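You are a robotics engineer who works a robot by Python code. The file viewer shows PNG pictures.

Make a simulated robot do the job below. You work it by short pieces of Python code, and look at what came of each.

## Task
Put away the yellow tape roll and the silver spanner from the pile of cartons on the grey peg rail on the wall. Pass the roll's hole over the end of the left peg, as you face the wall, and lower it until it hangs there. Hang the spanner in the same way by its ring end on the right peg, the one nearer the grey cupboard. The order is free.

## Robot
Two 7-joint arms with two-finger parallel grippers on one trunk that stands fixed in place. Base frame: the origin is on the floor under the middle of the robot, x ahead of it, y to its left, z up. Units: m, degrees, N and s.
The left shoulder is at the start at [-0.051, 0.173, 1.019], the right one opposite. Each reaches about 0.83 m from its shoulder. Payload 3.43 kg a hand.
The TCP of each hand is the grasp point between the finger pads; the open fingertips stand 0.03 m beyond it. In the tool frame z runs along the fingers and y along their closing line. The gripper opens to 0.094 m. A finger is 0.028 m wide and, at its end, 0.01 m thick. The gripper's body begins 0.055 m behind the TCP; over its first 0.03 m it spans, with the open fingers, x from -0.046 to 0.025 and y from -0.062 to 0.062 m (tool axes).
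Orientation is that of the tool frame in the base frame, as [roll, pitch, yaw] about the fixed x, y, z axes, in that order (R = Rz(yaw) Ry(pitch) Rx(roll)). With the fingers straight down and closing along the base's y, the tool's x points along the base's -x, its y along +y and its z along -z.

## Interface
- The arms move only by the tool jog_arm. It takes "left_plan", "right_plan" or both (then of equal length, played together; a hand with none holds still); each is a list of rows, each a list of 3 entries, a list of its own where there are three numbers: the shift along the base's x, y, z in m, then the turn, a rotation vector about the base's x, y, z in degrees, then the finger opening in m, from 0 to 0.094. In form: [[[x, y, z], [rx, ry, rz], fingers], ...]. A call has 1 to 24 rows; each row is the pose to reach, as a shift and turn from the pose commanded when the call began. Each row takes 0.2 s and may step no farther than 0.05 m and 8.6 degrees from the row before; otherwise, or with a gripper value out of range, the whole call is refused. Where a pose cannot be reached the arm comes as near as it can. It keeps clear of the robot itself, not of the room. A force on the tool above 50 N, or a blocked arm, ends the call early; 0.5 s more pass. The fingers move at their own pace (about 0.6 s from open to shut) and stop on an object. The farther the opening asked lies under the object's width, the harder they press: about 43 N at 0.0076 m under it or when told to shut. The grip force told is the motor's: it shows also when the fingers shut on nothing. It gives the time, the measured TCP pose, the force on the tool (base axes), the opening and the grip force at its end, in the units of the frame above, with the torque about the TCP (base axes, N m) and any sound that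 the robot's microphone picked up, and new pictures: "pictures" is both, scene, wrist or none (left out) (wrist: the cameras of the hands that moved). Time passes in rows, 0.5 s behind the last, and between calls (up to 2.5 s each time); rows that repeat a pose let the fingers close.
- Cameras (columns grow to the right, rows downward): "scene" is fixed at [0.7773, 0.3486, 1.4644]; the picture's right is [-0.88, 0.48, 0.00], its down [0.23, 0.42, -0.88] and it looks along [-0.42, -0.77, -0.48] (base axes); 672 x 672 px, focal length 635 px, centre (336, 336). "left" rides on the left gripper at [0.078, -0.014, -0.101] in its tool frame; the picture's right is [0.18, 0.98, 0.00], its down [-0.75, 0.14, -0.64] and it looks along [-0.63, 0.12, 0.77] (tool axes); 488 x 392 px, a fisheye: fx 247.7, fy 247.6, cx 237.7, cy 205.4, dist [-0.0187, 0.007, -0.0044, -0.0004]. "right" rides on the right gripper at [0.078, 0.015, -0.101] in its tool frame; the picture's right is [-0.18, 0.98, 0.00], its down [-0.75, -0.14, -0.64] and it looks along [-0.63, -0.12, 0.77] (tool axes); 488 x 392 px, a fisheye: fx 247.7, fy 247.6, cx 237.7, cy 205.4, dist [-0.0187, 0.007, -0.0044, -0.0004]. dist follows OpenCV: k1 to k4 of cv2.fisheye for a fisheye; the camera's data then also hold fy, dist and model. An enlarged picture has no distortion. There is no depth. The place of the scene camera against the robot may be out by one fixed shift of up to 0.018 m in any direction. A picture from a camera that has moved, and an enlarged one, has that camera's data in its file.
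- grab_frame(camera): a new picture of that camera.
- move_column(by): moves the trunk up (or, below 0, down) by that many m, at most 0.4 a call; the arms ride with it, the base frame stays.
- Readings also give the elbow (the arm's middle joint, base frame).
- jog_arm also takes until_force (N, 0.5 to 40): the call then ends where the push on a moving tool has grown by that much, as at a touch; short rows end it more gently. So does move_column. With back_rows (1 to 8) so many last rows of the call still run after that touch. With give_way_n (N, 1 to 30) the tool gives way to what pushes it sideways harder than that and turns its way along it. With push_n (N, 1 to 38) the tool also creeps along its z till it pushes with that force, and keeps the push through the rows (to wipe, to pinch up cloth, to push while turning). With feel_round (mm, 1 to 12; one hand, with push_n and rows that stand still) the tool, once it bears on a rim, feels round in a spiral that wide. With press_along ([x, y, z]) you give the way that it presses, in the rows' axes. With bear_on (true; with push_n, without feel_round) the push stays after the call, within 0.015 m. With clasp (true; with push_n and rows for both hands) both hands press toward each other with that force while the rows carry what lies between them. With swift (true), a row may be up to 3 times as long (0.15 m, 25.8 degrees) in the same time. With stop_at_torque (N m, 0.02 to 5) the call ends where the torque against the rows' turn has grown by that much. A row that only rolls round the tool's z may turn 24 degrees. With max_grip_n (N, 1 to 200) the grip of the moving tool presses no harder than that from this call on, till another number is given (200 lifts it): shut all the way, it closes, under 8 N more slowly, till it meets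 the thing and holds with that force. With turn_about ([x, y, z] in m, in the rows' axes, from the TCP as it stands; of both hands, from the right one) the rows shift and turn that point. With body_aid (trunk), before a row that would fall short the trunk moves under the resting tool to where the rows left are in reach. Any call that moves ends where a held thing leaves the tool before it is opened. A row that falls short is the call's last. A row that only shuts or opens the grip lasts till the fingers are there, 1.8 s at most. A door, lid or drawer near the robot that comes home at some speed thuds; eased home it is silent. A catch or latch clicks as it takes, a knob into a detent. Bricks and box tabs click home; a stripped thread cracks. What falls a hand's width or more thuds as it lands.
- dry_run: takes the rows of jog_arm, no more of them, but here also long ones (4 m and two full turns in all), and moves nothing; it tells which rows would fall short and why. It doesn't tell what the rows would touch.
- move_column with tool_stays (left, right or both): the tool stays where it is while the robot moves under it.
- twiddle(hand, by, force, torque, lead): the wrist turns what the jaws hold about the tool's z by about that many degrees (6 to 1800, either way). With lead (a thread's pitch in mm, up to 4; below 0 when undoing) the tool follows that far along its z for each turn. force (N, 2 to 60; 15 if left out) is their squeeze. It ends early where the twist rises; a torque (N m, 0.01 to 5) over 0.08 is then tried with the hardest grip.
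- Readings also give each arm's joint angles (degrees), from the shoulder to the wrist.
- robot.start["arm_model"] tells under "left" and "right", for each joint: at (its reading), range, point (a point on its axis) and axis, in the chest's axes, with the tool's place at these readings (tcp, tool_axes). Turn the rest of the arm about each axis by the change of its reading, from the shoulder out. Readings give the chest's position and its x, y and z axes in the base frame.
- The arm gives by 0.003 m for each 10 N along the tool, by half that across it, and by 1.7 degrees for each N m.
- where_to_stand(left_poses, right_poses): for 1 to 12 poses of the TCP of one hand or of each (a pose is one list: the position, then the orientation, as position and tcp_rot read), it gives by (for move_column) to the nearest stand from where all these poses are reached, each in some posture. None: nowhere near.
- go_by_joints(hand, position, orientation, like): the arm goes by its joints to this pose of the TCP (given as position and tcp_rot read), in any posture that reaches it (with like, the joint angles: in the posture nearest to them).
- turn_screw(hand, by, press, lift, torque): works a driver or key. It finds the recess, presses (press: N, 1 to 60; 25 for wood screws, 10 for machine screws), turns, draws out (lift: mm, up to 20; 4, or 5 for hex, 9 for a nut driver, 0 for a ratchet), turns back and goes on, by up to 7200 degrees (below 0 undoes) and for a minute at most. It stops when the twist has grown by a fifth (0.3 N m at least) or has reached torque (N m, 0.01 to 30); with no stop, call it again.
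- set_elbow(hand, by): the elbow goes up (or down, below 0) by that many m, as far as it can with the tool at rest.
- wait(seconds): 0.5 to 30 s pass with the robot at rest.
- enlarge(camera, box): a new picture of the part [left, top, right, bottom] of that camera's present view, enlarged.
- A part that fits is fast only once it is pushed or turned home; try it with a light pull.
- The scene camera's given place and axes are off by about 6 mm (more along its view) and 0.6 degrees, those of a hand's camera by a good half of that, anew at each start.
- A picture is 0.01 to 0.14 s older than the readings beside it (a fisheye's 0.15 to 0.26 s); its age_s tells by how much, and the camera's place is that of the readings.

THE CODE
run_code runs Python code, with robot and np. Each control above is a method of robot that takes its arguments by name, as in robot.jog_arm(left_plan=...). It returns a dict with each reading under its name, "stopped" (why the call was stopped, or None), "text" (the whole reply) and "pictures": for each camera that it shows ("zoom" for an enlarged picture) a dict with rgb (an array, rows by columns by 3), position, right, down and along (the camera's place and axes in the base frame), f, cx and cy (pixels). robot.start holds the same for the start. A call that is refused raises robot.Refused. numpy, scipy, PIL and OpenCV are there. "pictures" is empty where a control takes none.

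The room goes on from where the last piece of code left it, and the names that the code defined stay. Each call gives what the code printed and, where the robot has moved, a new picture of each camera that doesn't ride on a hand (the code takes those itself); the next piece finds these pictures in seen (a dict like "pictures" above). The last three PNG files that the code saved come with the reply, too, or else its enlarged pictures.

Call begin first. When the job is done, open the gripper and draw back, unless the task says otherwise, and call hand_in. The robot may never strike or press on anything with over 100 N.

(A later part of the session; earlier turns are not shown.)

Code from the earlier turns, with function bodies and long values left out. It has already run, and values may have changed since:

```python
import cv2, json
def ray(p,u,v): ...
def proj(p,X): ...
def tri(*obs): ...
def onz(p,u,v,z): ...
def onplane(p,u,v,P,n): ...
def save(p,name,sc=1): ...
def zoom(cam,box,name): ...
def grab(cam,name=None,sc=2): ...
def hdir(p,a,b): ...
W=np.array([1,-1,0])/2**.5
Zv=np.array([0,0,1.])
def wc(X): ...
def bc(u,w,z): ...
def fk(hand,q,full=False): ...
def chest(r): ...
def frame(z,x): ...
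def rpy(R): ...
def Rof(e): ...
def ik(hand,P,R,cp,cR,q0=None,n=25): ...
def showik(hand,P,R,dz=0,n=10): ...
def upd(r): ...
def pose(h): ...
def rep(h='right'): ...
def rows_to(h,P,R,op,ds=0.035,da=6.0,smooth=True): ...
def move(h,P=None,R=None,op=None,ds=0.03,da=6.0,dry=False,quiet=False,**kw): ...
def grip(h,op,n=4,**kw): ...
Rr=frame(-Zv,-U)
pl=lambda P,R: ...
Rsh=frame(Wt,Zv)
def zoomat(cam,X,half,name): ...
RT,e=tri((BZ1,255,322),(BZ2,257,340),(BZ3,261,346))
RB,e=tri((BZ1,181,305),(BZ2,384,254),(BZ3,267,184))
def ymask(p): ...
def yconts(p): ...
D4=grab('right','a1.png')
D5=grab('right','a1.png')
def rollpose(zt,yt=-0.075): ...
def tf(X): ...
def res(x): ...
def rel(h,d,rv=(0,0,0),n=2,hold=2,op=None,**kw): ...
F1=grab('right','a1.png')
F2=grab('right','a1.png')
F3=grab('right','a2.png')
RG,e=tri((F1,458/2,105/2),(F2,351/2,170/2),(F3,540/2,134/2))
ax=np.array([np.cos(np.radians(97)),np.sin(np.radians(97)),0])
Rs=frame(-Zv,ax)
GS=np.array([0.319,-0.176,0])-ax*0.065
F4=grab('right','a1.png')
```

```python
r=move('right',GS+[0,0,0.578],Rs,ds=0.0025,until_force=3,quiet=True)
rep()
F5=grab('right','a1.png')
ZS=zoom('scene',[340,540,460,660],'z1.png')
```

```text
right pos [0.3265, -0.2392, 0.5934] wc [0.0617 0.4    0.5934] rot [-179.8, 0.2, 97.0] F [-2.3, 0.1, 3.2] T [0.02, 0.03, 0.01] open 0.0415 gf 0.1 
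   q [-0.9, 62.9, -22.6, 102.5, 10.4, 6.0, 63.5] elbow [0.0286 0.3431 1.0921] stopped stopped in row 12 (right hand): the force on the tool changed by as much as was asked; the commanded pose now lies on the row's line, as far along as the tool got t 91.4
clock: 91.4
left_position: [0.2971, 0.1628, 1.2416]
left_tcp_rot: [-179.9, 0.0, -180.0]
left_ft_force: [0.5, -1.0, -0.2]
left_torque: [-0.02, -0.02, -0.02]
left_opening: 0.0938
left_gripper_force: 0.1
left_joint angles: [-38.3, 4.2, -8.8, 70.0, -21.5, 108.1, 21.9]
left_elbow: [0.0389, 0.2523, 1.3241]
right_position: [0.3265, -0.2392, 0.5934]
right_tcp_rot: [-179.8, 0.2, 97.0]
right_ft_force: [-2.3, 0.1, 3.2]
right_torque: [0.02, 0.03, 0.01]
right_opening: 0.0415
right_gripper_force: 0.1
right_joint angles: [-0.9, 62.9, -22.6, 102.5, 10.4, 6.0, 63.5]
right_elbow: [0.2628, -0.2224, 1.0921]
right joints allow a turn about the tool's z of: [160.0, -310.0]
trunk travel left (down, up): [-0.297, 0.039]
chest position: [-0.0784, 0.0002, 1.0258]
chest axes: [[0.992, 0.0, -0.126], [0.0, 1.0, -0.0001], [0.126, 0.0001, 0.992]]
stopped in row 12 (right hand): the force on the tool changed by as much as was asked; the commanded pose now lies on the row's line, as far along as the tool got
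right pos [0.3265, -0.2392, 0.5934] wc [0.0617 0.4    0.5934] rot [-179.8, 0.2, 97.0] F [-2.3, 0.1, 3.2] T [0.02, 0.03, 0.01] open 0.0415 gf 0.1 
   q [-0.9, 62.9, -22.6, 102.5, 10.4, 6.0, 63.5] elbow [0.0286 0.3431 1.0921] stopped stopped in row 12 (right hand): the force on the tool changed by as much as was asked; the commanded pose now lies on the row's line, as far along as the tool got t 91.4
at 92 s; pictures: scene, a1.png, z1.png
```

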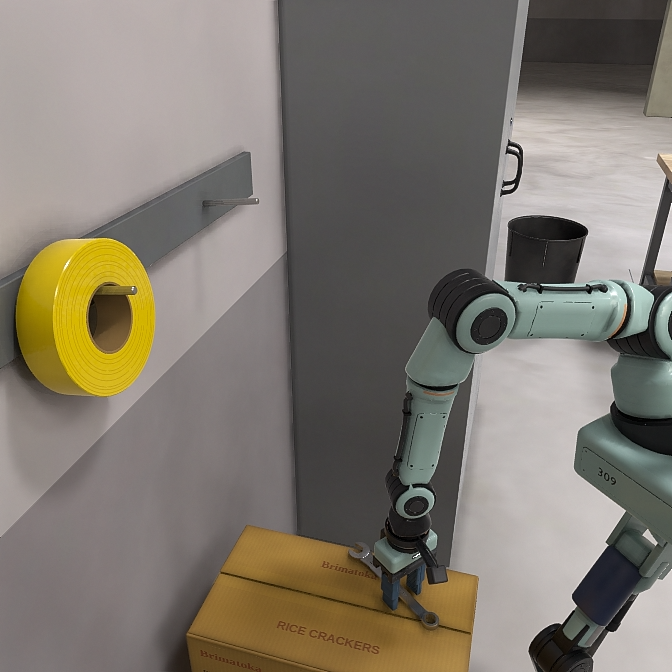

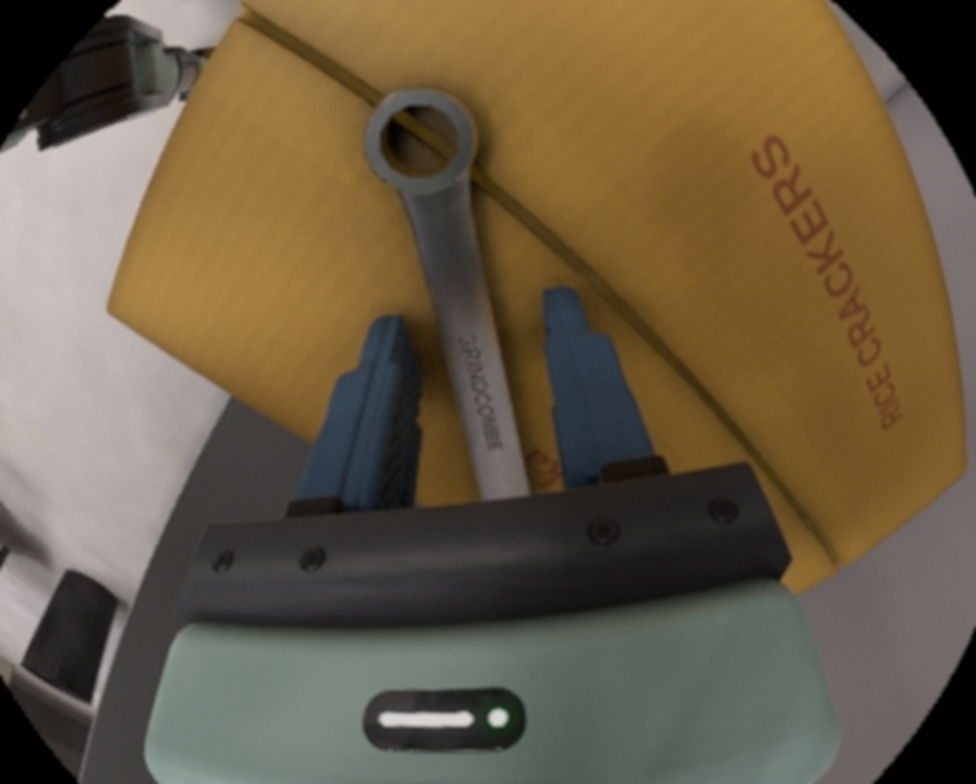

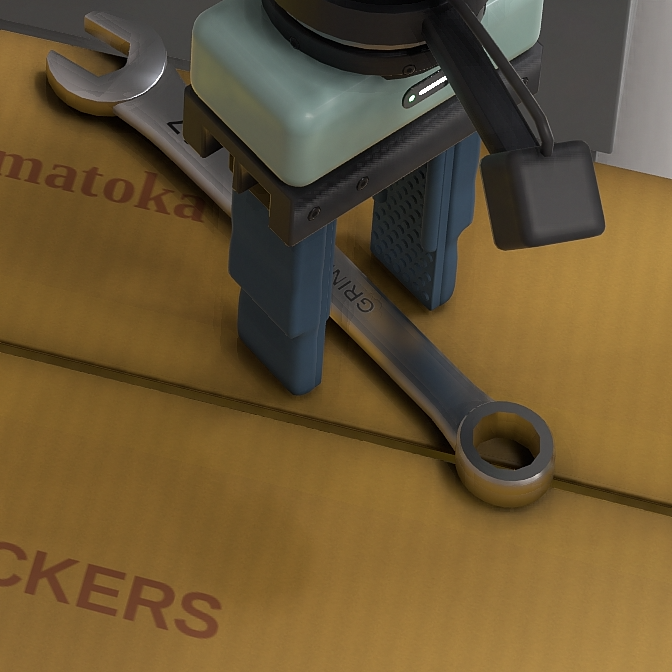

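```python
rel('right',[0,0,0.002],n=1,hold=1)
rel('right',-0.0022*Rs[:,1]+[0,0,-0.0007],n=1,hold=2)
grip('right',0.022,n=3)
grip('right',0.0,n=4)
F6=grab('right','a1.png')
rel('right',[0,0,0.03],n=6,hold=4)
F7=grab('right','a2.png')
ZS=zoom('scene',[330,510,470,650],'z1.png')
```

```text
right pos [0.3279, -0.2403, 0.5965] wc [0.0619 0.4018 0.5965] rot [-179.8, 0.3, 96.9] F [-0.1, -0.4, -0.3] T [0.01, -0.01, 0.04] open 0.0417 gf 0.1 
   q [-1.1, 62.4, -22.7, 103.1, 10.4, 6.0, 63.5] elbow [0.027  0.3435 1.0954] stopped None t 92.3
right pos [0.3256, -0.2408, 0.596] wc [0.06   0.4005 0.596 ] rot [-179.8, 0.3, 96.9] F [-0.2, 0.7, -0.5] T [0.01, -0.01, 0.02] open 0.0417 gf 0.1 
   q [-1.0, 62.3, -22.7, 103.6, 10.4, 5.6, 63.4] elbow [0.0254 0.3433 1.0929] stopped None t 93.0
right pos [0.3256, -0.2408, 0.596] wc [0.06   0.4005 0.596 ] rot [-179.8, 0.3, 96.9] F [0.2, -0.1, -0.3] T [0.0, 0.0, -0.01] open 0.0216 gf 0.1 
   q [-1.0, 62.3, -22.7, 103.6, 10.4, 5.6, 63.4] elbow [0.0254 0.3433 1.0929] stopped None t 94.0
right pos [0.3256, -0.2409, 0.5959] wc [0.0599 0.4006 0.5959] rot [-179.8, 0.3, 96.9] F [0.1, -1.3, -0.2] T [0.0, 0.01, -0.02] open 0.0164 gf 43.4 
   q [-1.0, 62.3, -22.7, 103.6, 10.4, 5.6, 63.4] elbow [0.0254 0.3433 1.0929] stopped None t 95.2
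right pos [0.3257, -0.2403, 0.6266] wc [0.0604 0.4002 0.6266] rot [-179.8, 0.3, 96.9] F [0.7, -0.7, -2.0] T [0.06, 0.01, -0.01] open 0.0164 gf 43.2 
   q [-3.5, 57.6, -24.1, 107.1, 10.5, 7.3, 63.4] elbow [0.0269 0.3351 1.1218] stopped None t 97.3
at 97 s; pictures: scene, a1.png, a2.png, z1.png
```

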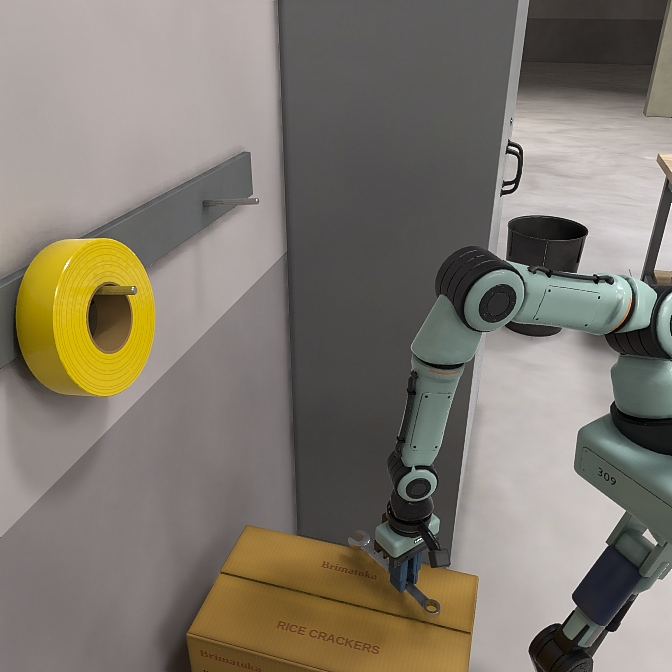

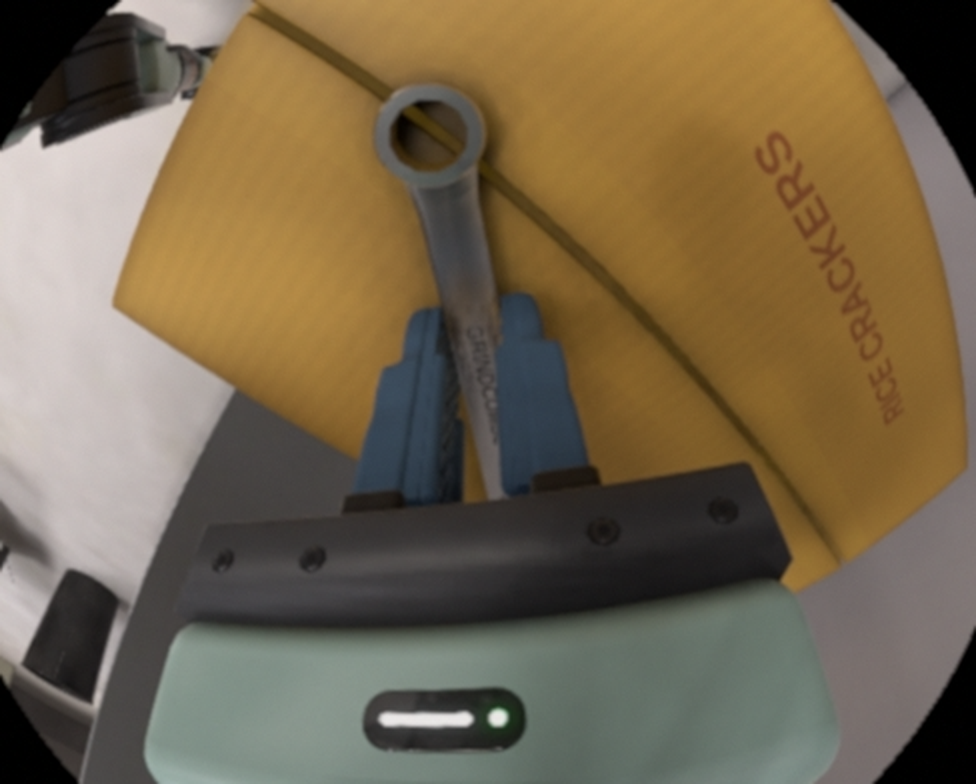

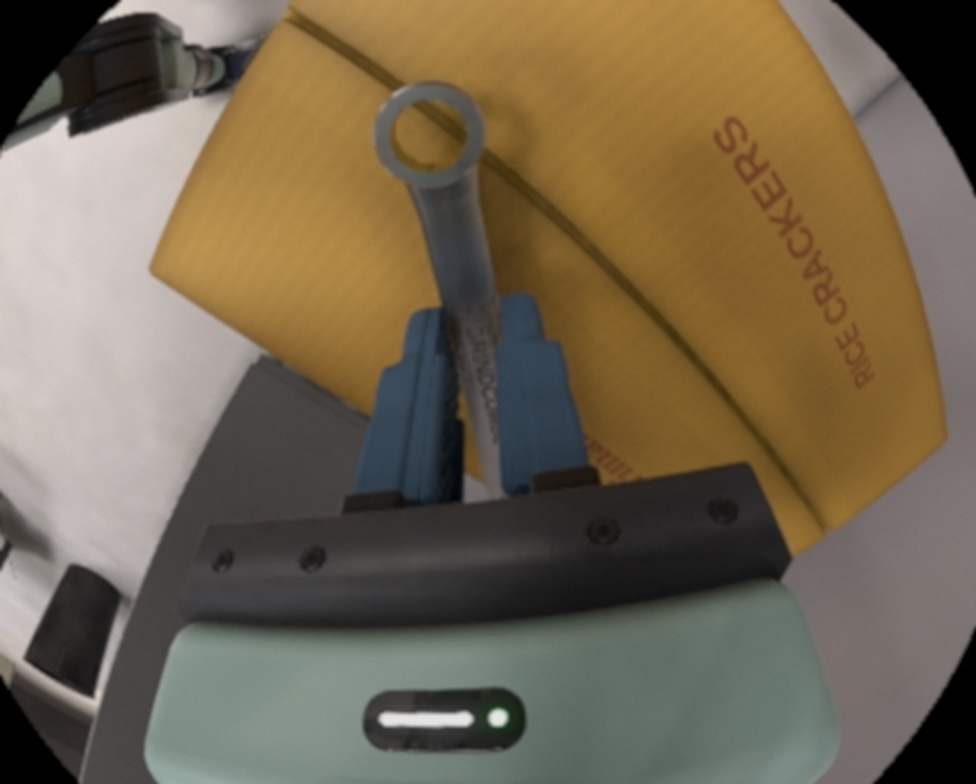

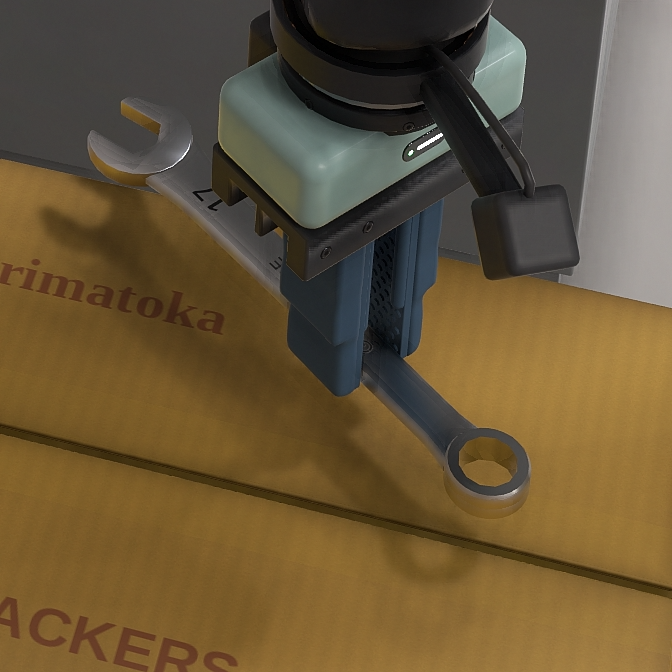

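```python
RG,e=tri((F1,458/2,105/2),(F2,351/2,170/2),(F3,540/2,134/2),(F4,431/2,129/2),(F5,420/2,141/2),(F6,431/2,135/2));print('ring',RG,e)
P6=np.array([0.3256,-0.2409,0.5959]);R6=Rof([-179.8,0.3,96.9]);ringT=R6.T@(RG-P6);print('ring in tool',ringT)
move('right',np.array([0.34,-0.25,0.80]),Rs,ds=0.025,quiet=True)
move('right',bc(0.06,0.48,0.92),Rr,da=6)
move('right',bc(-0.06,0.57,1.10),Rsh,dry=True)
```

```text
ring [ 0.3193 -0.1793  0.5651] [0.0022, 0.0013, 0.0007, 0.0002, 0.0011, 0.0016]
ring in tool [0.062  0.0012 0.0305]
right pos [0.3833, -0.2954, 0.9193] wc [0.0622 0.4799 0.9193] rot [-179.8, 0.0, -135.0] F [0.0, 0.0, -0.9] T [-0.06, 0.01, 0.0] open 0.0164 gf 42.9 
   q [-0.9, 19.3, -11.6, 98.2, -18.3, 53.2, -46.2] elbow [-0.109   0.2819  1.2753] stopped None t 104.1
every row is in reach
at 104 s; pictures: scene
```

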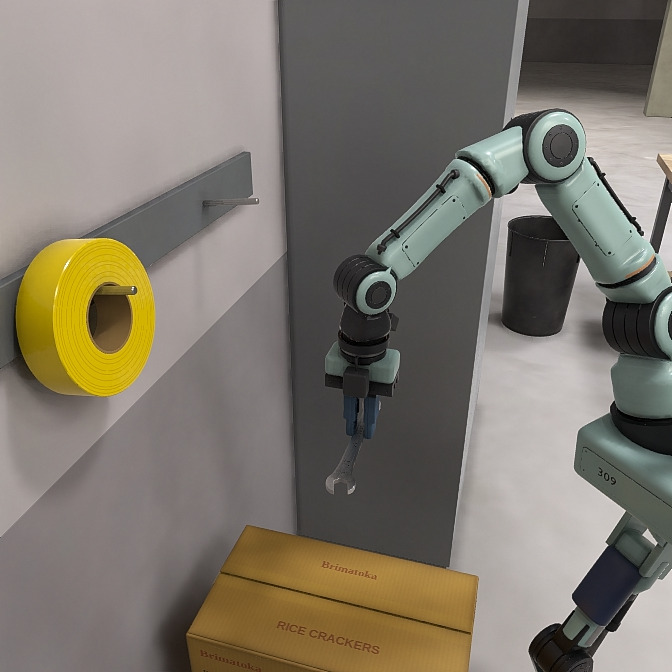

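```python
move('right',bc(-0.06,0.57,1.10),Rsh,da=5.2,ds=0.02)
def spanpose(gap): return RT-Rsh@(ringT+[0,0,gap])
print(wc(spanpose(0.05)))
move('right',spanpose(0.05),Rsh,ds=0.012)
H1=grab('right','a1.png')
HZ1=zoom('right',[165,20,265,120],'z2.png')
ZS=zoom('scene',[190,140,370,320],'z1.png')
```

```text
right pos [0.3597, -0.4456, 1.1004] wc [-0.0607  0.5694  1.1004] rot [178.2, -82.9, -43.4] F [0.2, -0.2, -0.6] T [0.08, 0.07, 0.01] open 0.0164 gf 43.1 
   q [-9.7, -6.5, -24.3, 133.3, -146.5, 57.4, -38.7] elbow [-0.2184  0.2035  1.3191] stopped None t 109.2
[-0.0991  0.6063  1.1163]
right pos [0.3583, -0.499, 1.1166] wc [-0.0995  0.6062  1.1166] rot [178.6, -82.8, -43.4] F [-0.1, 0.2, -2.7] T [-0.02, -0.01, 0.01] open 0.0164 gf 43.2 
   q [-6.1, -7.7, -29.2, 126.9, -154.0, 47.2, -36.2] elbow [-0.228   0.1971  1.3189] stopped None t 110.6
at 111 s; pictures: scene, a1.png, z2.png, z1.png
```

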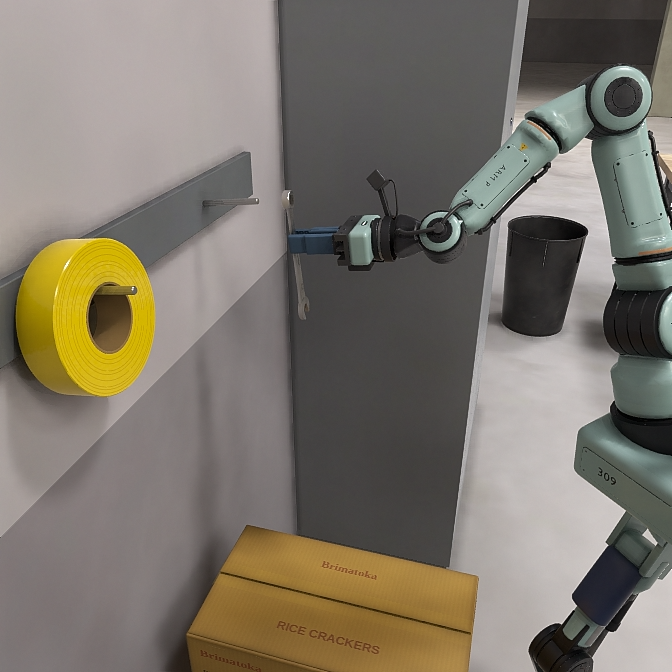

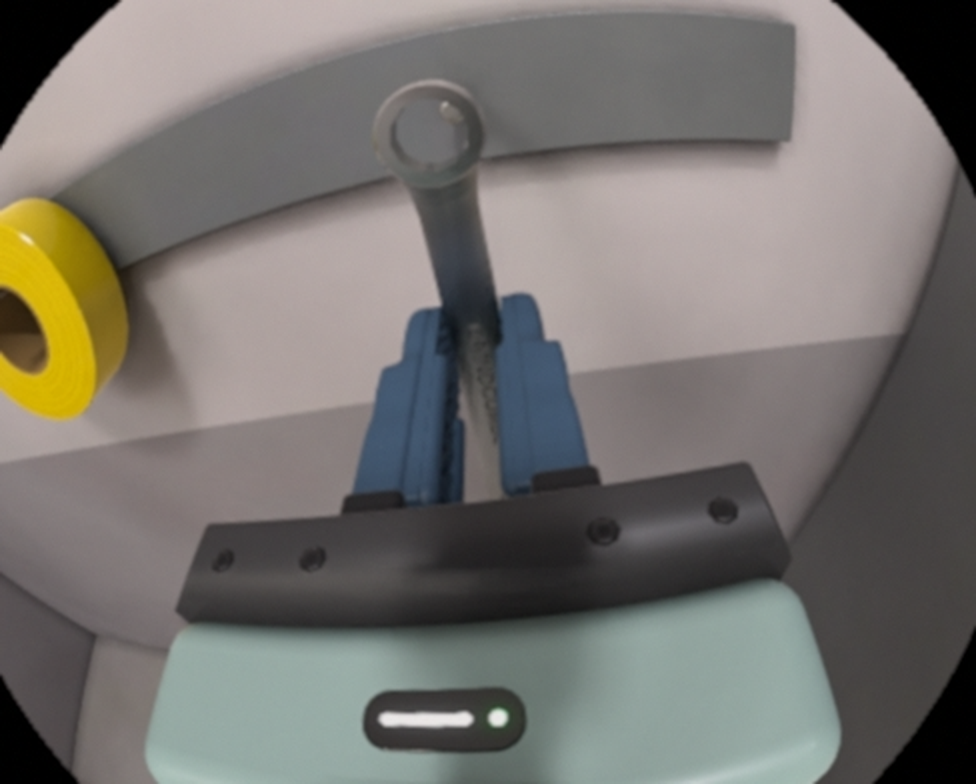

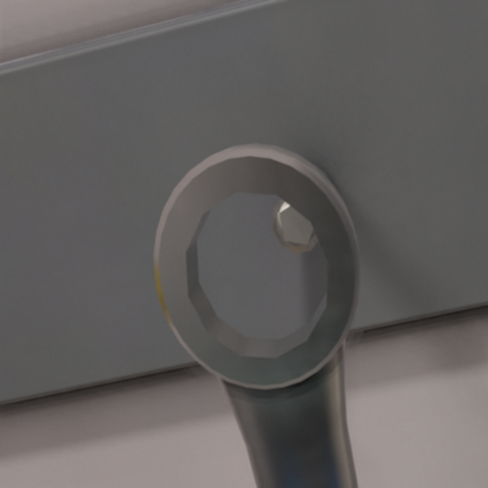

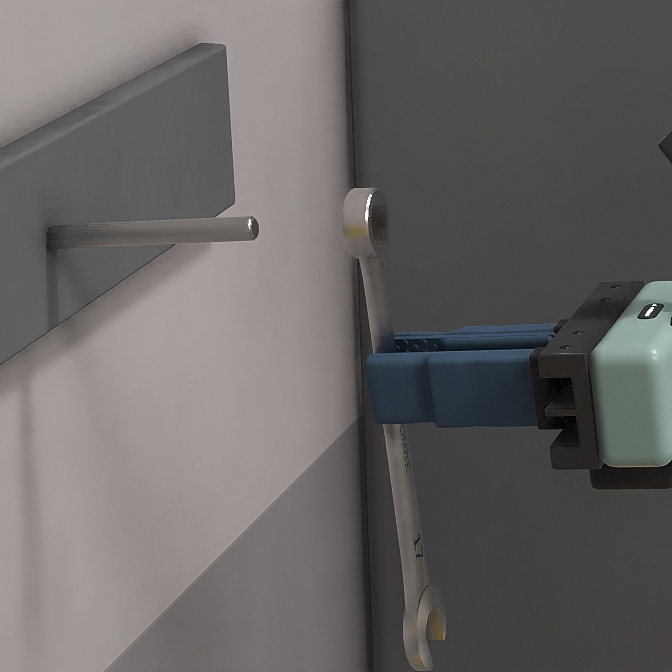

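```python
r=move('right',spanpose(0.018),Rsh,ds=0.005,until_force=3)
HZ2=zoom('right',[180,30,250,100],'z2.png')
ZS=zoom('scene',[195,145,307,257],'z1.png')
```

```text
right pos [0.3817, -0.5201, 1.1127] wc [-0.0979  0.6377  1.1127] rot [-176.7, -83.1, -48.0] F [0.2, 0.2, -1.0] T [0.03, -0.01, -0.01] open 0.0164 gf 43.2 
   q [-4.9, -2.1, -31.7, 120.6, -157.3, 44.1, -30.3] elbow [-0.205   0.2167  1.3179] stopped None t 112.4
at 112 s; pictures: scene, z2.png, z1.png
```

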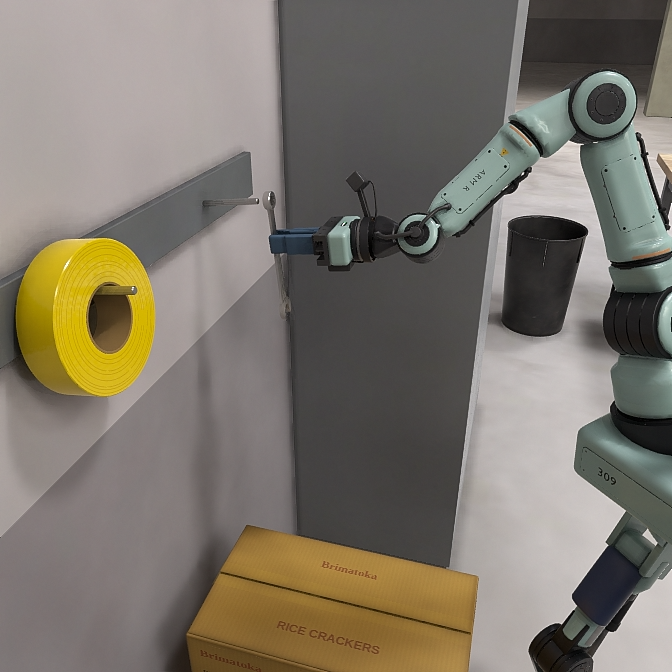

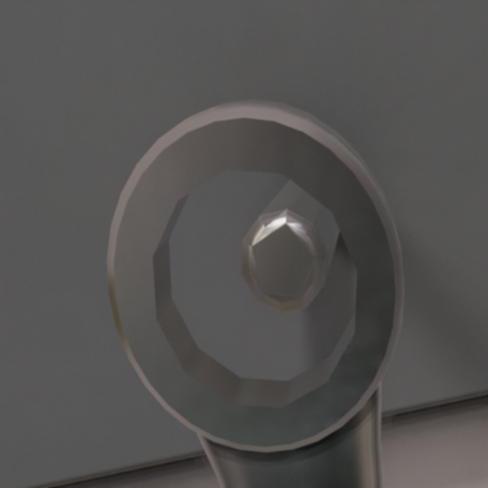

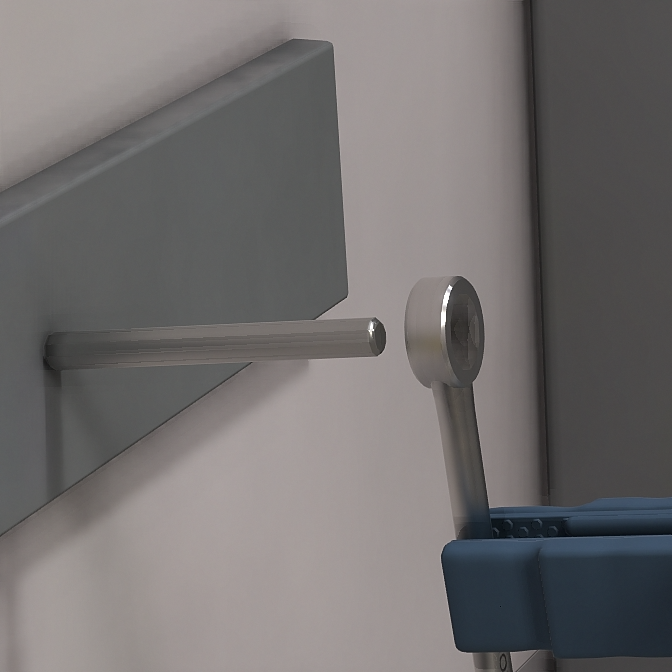

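```python
P,R_=pose('right')
def onray(ph,q,ps,qs):
    o,d=ray(ph,*q);o2,d2=ray(ps,*qs)
    t=np.linalg.lstsq(np.c_[d,-d2],o2-o,rcond=None)[0];return o+d*t[0],o2+d2*t[1]
a,a2=onray(HZ2,(255,287),ZS,(465,331));b,b2=onray(HZ2,(281,260),ZS,(378,336))
print('ring',tf(a),tf(a2));print('tip',tf(b),tf(b2));print('diff hand',tf(b)-tf(a),'scene',tf(b2)-tf(a2))
print('pred tip',tf(RT), 'peg dir in tool',R_.T@(RB-RT)/np.linalg.norm(RB-RT))
```

```text
ring [0.0618 0.001  0.0221] [0.0708 0.0028 0.0233]
tip [0.0608 0.0016 0.047 ] [0.0703 0.0036 0.0482]
diff hand [-0.0009  0.0006  0.025 ] scene [-0.0006  0.0007  0.0249]
pred tip [0.0617 0.0023 0.049 ] peg dir in tool [-0.0027  0.0141  0.9999]
at 112 s; pictures: none, as the robot has not moved
```

```python
pd=(RB-RT)/np.linalg.norm(RB-RT)
P,R_=pose('right');Pal=P+R_@np.array([-0.0008,0.0004,0])
r=move('right',Pal+pd*0.036,Rsh,ds=0.003,until_force=3)
HZ3=zoom('right',[180,30,250,100],'z2.png')
ZS=zoom('scene',[195,145,307,257],'z1.png')
```

```text
right pos [0.4065, -0.5466, 1.1069] wc [-0.0991  0.6739  1.1069] rot [179.3, -83.2, -44.6] F [0.7, 0.5, -1.7] T [0.0, 0.05, 0.0] open 0.0164 gf 43.4 
   q [-2.6, 4.3, -33.2, 113.2, -159.6, 40.8, -25.6] elbow [-0.1822  0.2415  1.3076] stopped None t 115.4
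at 115 s; pictures: scene, z2.png, z1.png
```

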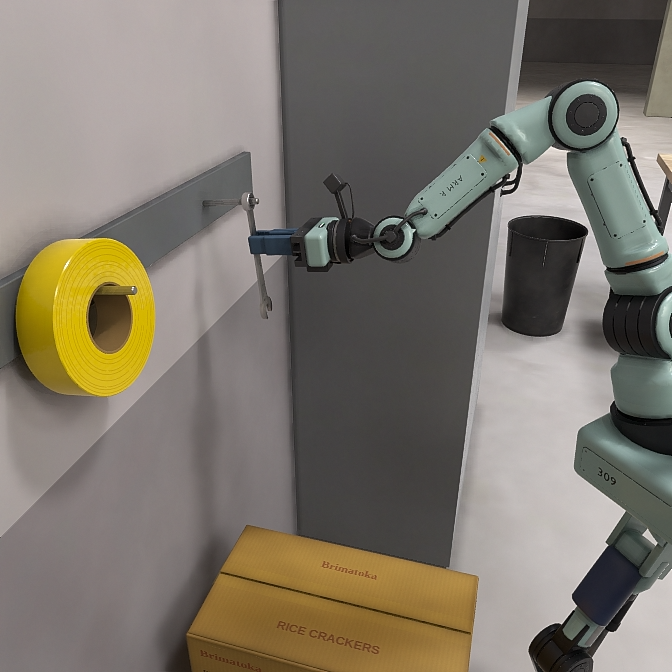

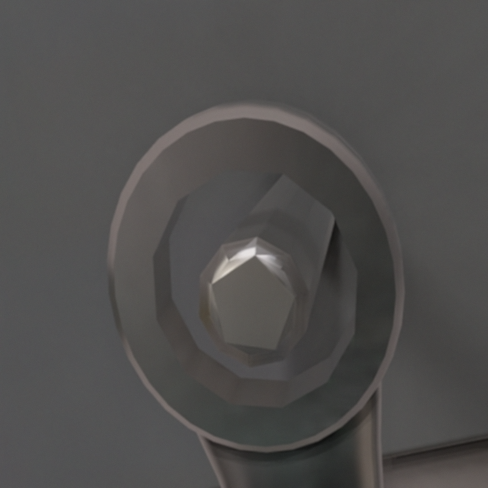

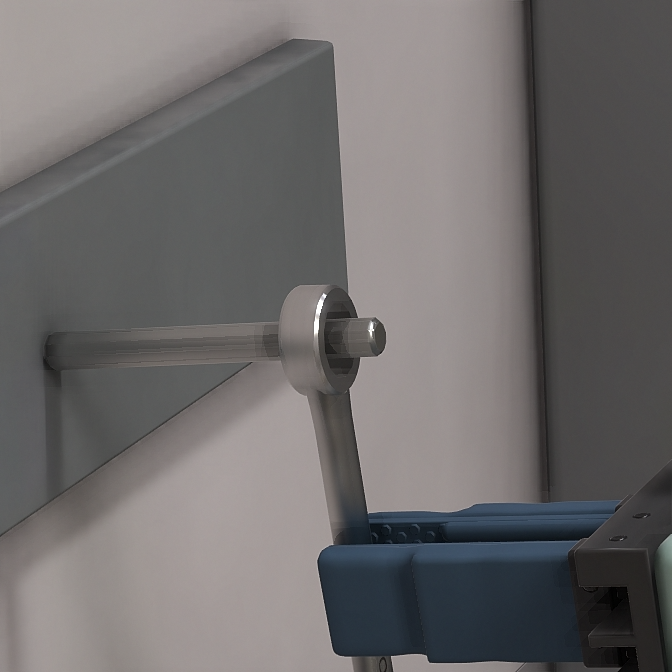

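```python
r=move('right',Pal+pd*0.084,Rsh,ds=0.004,until_force=3)
if not r['stopped']:
    P,R_=pose('right');ringW=P+R_@np.array([0.062,0.001,0.028])
    W3=W*np.cos(np.radians(3.5))-Zv*np.sin(np.radians(3.5));Rf=frame(W3,Zv)
    r=move('right',ringW-Rf@np.array([0.062,0.001,0.028]),Rf,da=0.8,ds=0.002,until_force=3)
HZ4=zoom('right',[170,25,260,115],'z2.png')
ZS=zoom('scene',[170,145,350,325],'z1.png')
```

```text
right pos [0.4405, -0.5795, 1.1011] wc [-0.0983  0.7212  1.1011] rot [179.2, -83.2, -44.4] F [0.0, 0.0, -1.1] T [0.03, 0.01, -0.02] open 0.0164 gf 43.1 
   q [1.8, 12.6, -33.6, 102.1, -162.6, 35.4, -18.7] elbow [-0.1513  0.2697  1.2884] stopped None t 118.3
right pos [0.4424, -0.5821, 1.0992] wc [-0.0988  0.7244  1.0992] rot [178.1, -86.3, -43.1] F [0.6, 0.8, -1.1] T [0.05, 0.01, -0.02] open 0.0164 gf 42.3 
   q [24.2, 12.4, -8.3, 102.1, -163.9, 40.8, -23.0] elbow [-0.1771  0.2813  1.2787] stopped None t 119.9
at 120 s; pictures: scene, z2.png, z1.png
```

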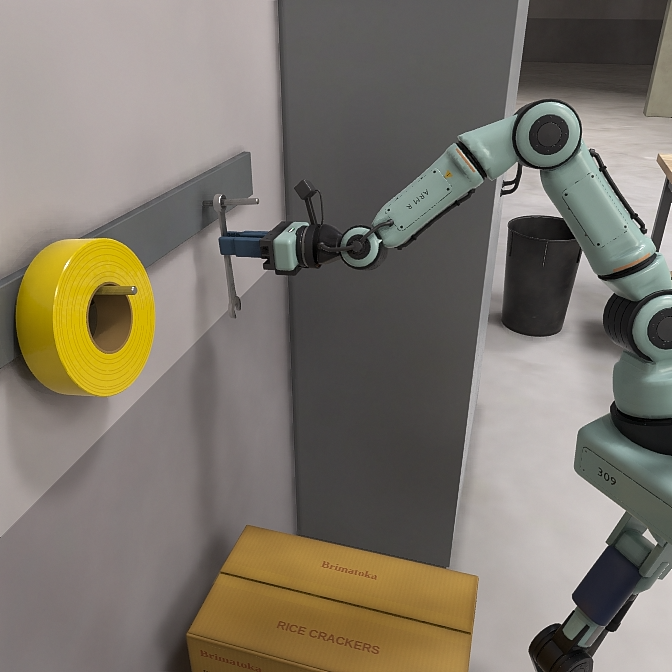

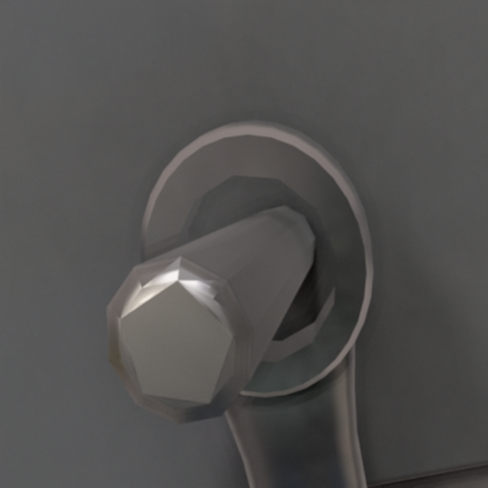

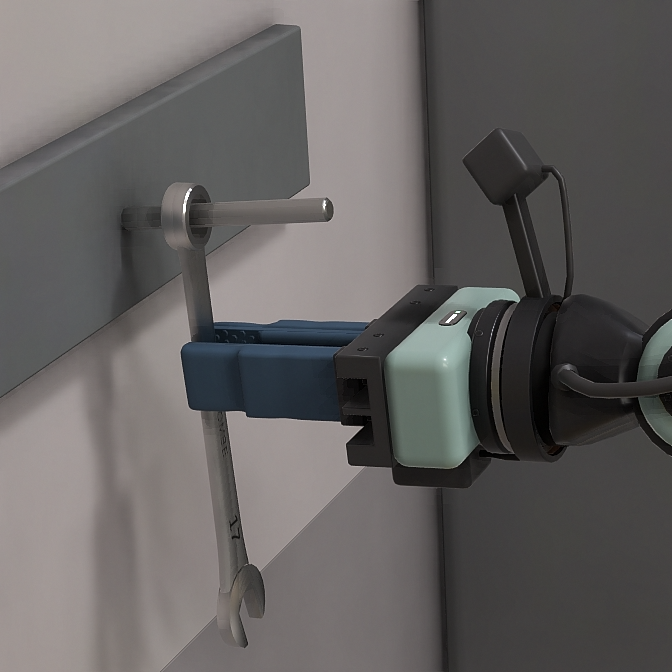

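```python
r=upd(robot.wait(seconds=1));rep()
r=rel('right',[0,0,-0.007],n=14,hold=0,until_force=2)
r=upd(robot.wait(seconds=1));rep()
HZ4=zoom('right',[170,25,260,115],'z2.png')
ZS=zoom('scene',[180,160,292,272],'z1.png')
```

```text
right pos [0.4424, -0.5822, 1.099] wc [-0.0989  0.7245  1.099 ] rot [178.1, -86.2, -43.1] F [-0.7, -0.6, -0.5] T [0.05, 0.09, -0.02] open 0.0164 gf 43.1 
   q [24.2, 12.4, -8.3, 102.1, -163.9, 40.8, -23.0] elbow [-0.1771  0.2813  1.2787] stopped None t 120.9
right pos [0.4422, -0.5817, 1.0956] wc [-0.0986  0.724   1.0956] rot [-179.0, -86.3, -45.9] F [-1.3, -1.0, -1.2] T [0.04, -0.1, -0.03] open 0.0164 gf 42.9 
   q [27.9, 12.6, -4.1, 102.3, -163.8, 41.5, -23.6] elbow [-0.176   0.2859  1.2792] stopped stopped in row 11 (right hand): the force on the tool changed by as much as was asked; the commanded pose now lies on the row's line, as far along as the tool got t 123.7
right pos [0.4423, -0.5817, 1.0957] wc [-0.0986  0.7241  1.0957] rot [179.8, -86.3, -44.6] F [-0.2, -0.3, -0.1] T [0.08, -0.01, -0.01] open 0.0164 gf 43.1 
   q [27.9, 12.6, -4.1, 102.3, -163.9, 41.5, -23.7] elbow [-0.176   0.2859  1.2792] stopped None t 124.7
at 125 s; pictures: scene, z2.png, z1.png
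```

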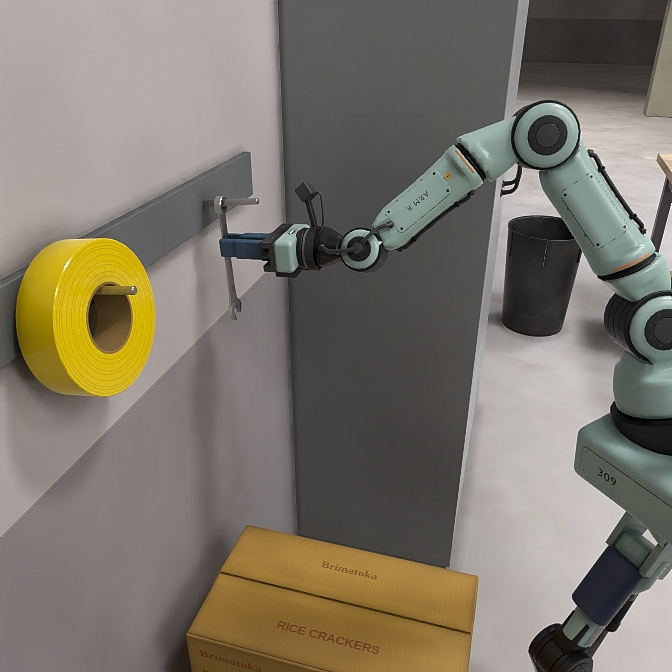

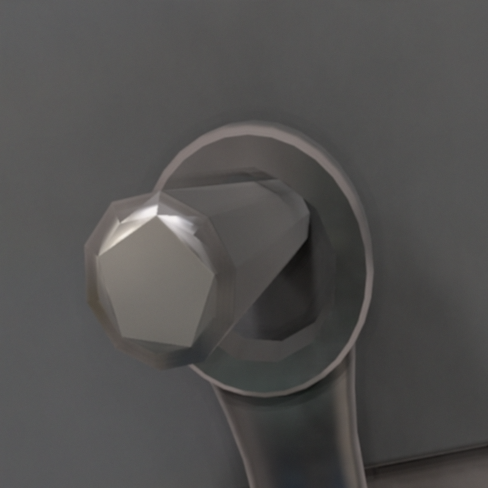

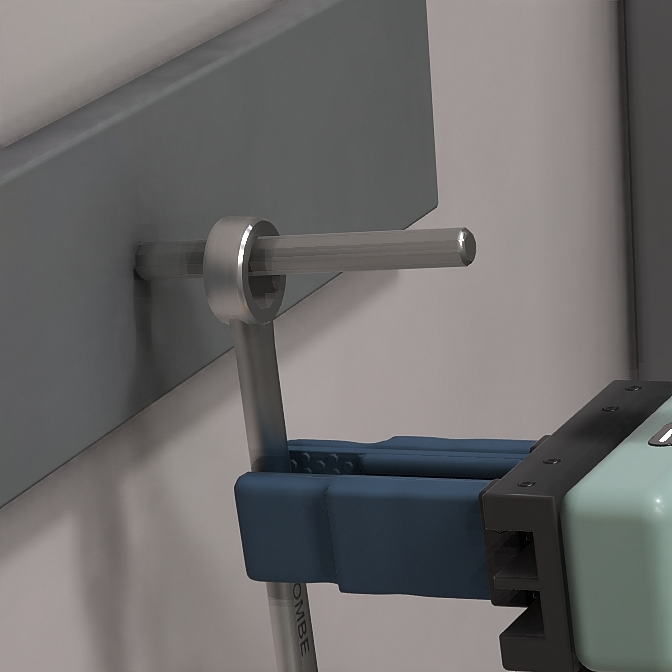

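```python
grip('right',0.026,n=4)
grip('right',0.05,n=3)
P,R_=pose('right')
r=move('right',P-W*0.05,Rf,ds=0.005,until_force=4)
if not r['stopped']:
    move('right',bc(-0.06,0.56,1.10),Rf,ds=0.02,op=0.094)
r=upd(robot.wait(seconds=4));print(r['text'][-200:])
K1=grab('right','a1.png')
ZS=zoom('scene',[0,130,290,420],'z1.png')
```

```text
right pos [0.4423, -0.5817, 1.0956] wc [-0.0986  0.7241  1.0956] rot [179.7, -86.3, -44.6] F [0.4, 0.5, -0.3] T [-0.02, 0.01, -0.01] open 0.0264 gf 0.0 
   q [27.9, 12.6, -4.1, 102.3, -163.9, 41.5, -23.7] elbow [-0.176   0.2859  1.2792] stopped None t 125.8
right pos [0.4423, -0.5817, 1.0956] wc [-0.0986  0.7241  1.0956] rot [179.6, -86.3, -44.6] F [-0.8, 0.3, -0.2] T [-0.01, 0.01, -0.01] open 0.0506 gf 0.1 
   q [27.9, 12.6, -4.1, 102.3, -163.9, 41.5, -23.7] elbow [-0.176   0.2859  1.2792] stopped None t 126.8
right pos [0.4061, -0.546, 1.0947] wc [-0.0989  0.6732  1.0947] rot [179.8, -86.2, -44.7] F [-0.1, 0.2, -0.8] T [-0.01, 0.0, 0.02] open 0.0506 gf 0.1 
   q [26.5, 5.9, -3.5, 114.5, -163.2, 47.3, -24.1] elbow [-0.1905  0.2526  1.2992] stopped None t 129.5
right pos [0.3529, -0.4393, 1.1008] wc [-0.0611  0.5602  1.1008] rot [-177.2, -86.8, -47.7] F [-0.2, 0.5, 0.3] T [0.01, 0.02, -0.02] open 0.0938 gf 0.1 
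   q [19.3, -5.4, 2.9, 135.9, -151.0, 61.3, -31.6] elbow [-0.2047  0.2005  1.3241] stopped None t 131.3
t_elbow: [-0.003, -0.2865, 1.3241]
trunk travel left (down, up): [-0.297, 0.039]
chest position: [-0.0787, -0.0009, 1.0256]
chest axes: [[0.9919, 0.0, -0.1271], [0.0, 1.0, 0.0], [0.1271, 0.0, 0.9919]]
at 135 s; pictures: scene, a1.png, z1.png
```

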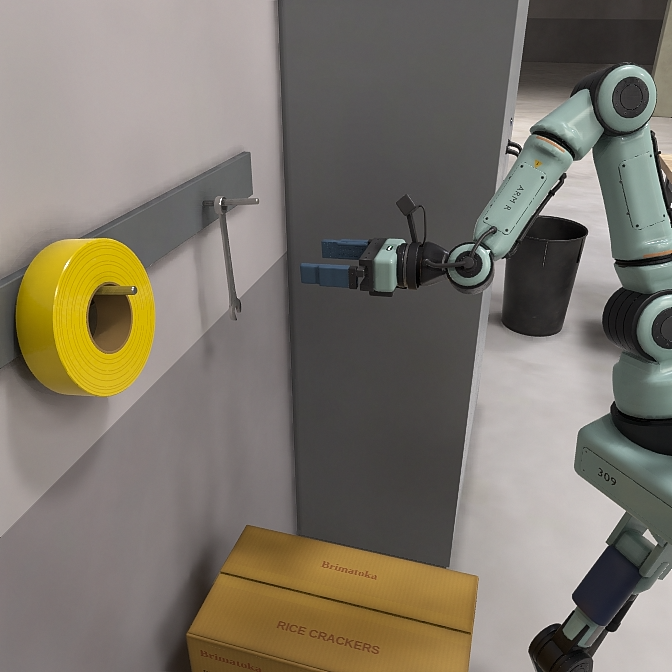

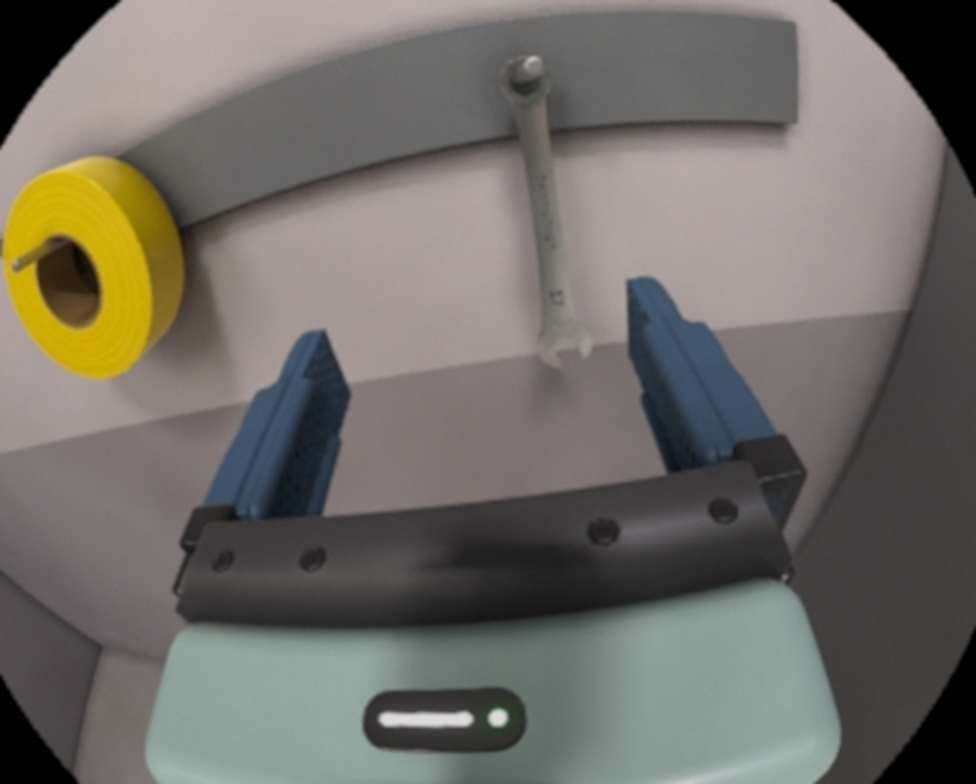

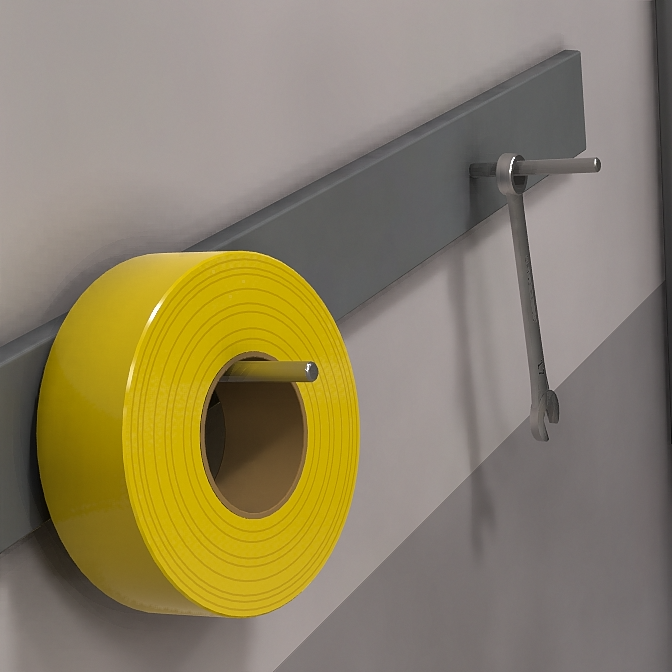

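```python
r=upd(robot.wait(seconds=10));rep();rep('left')
ZS2=zoom('scene',[0,130,290,420],'z1.png')
d=np.abs(cv2.GaussianBlur(ZS2['rgb'],(5,5),0).astype(int)-cv2.GaussianBlur(ZS['rgb'],(5,5),0).astype(int)).max(2)
print(d.max(),(d>20).sum())
```

```text
right pos [0.3528, -0.4392, 1.101] wc [-0.0611  0.56    1.101 ] rot [-177.1, -86.7, -47.8] F [-0.5, -0.5, -0.3] T [0.03, -0.01, -0.01] open 0.0938 gf 0.1 
   q [19.3, -5.4, 2.9, 135.9, -151.0, 61.2, -31.6] elbow [-0.2047  0.2005  1.3241] stopped None t 145.3
left pos [0.2973, 0.1627, 1.2415] wc [0.3253 0.0952 1.2415] rot [-179.9, 0.0, -180.0] F [-0.3, 0.1, -0.5] T [0.02, 0.02, 0.01] open 0.0938 gf 0.0 
   q [-38.3, 4.3, -8.8, 69.7, -21.5, 108.2, 21.8] elbow [ 0.206  -0.1534  1.324 ] stopped None t 145.3
4 0
at 145 s; pictures: scene, z1.png
```

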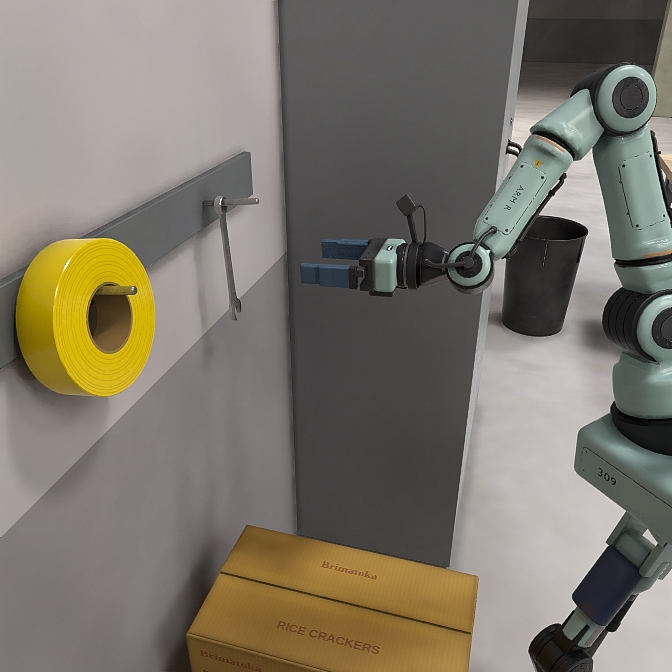

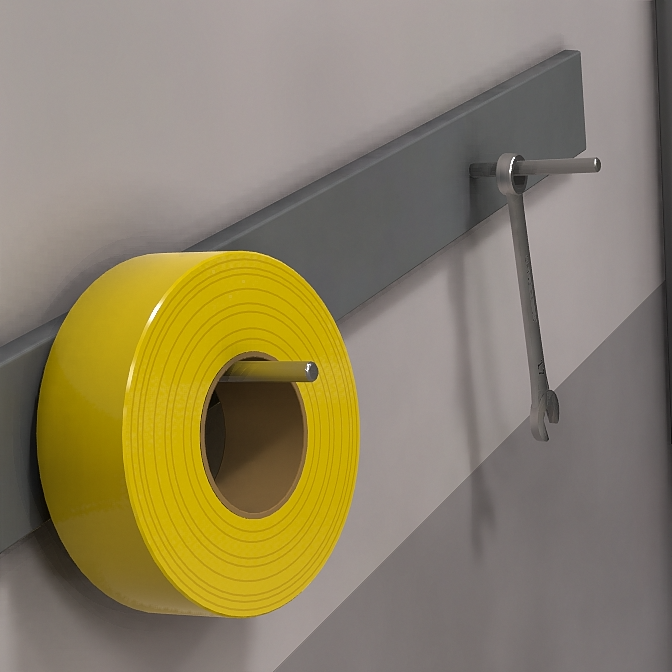

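Request:
hand_in()

```text
Handed in.
```

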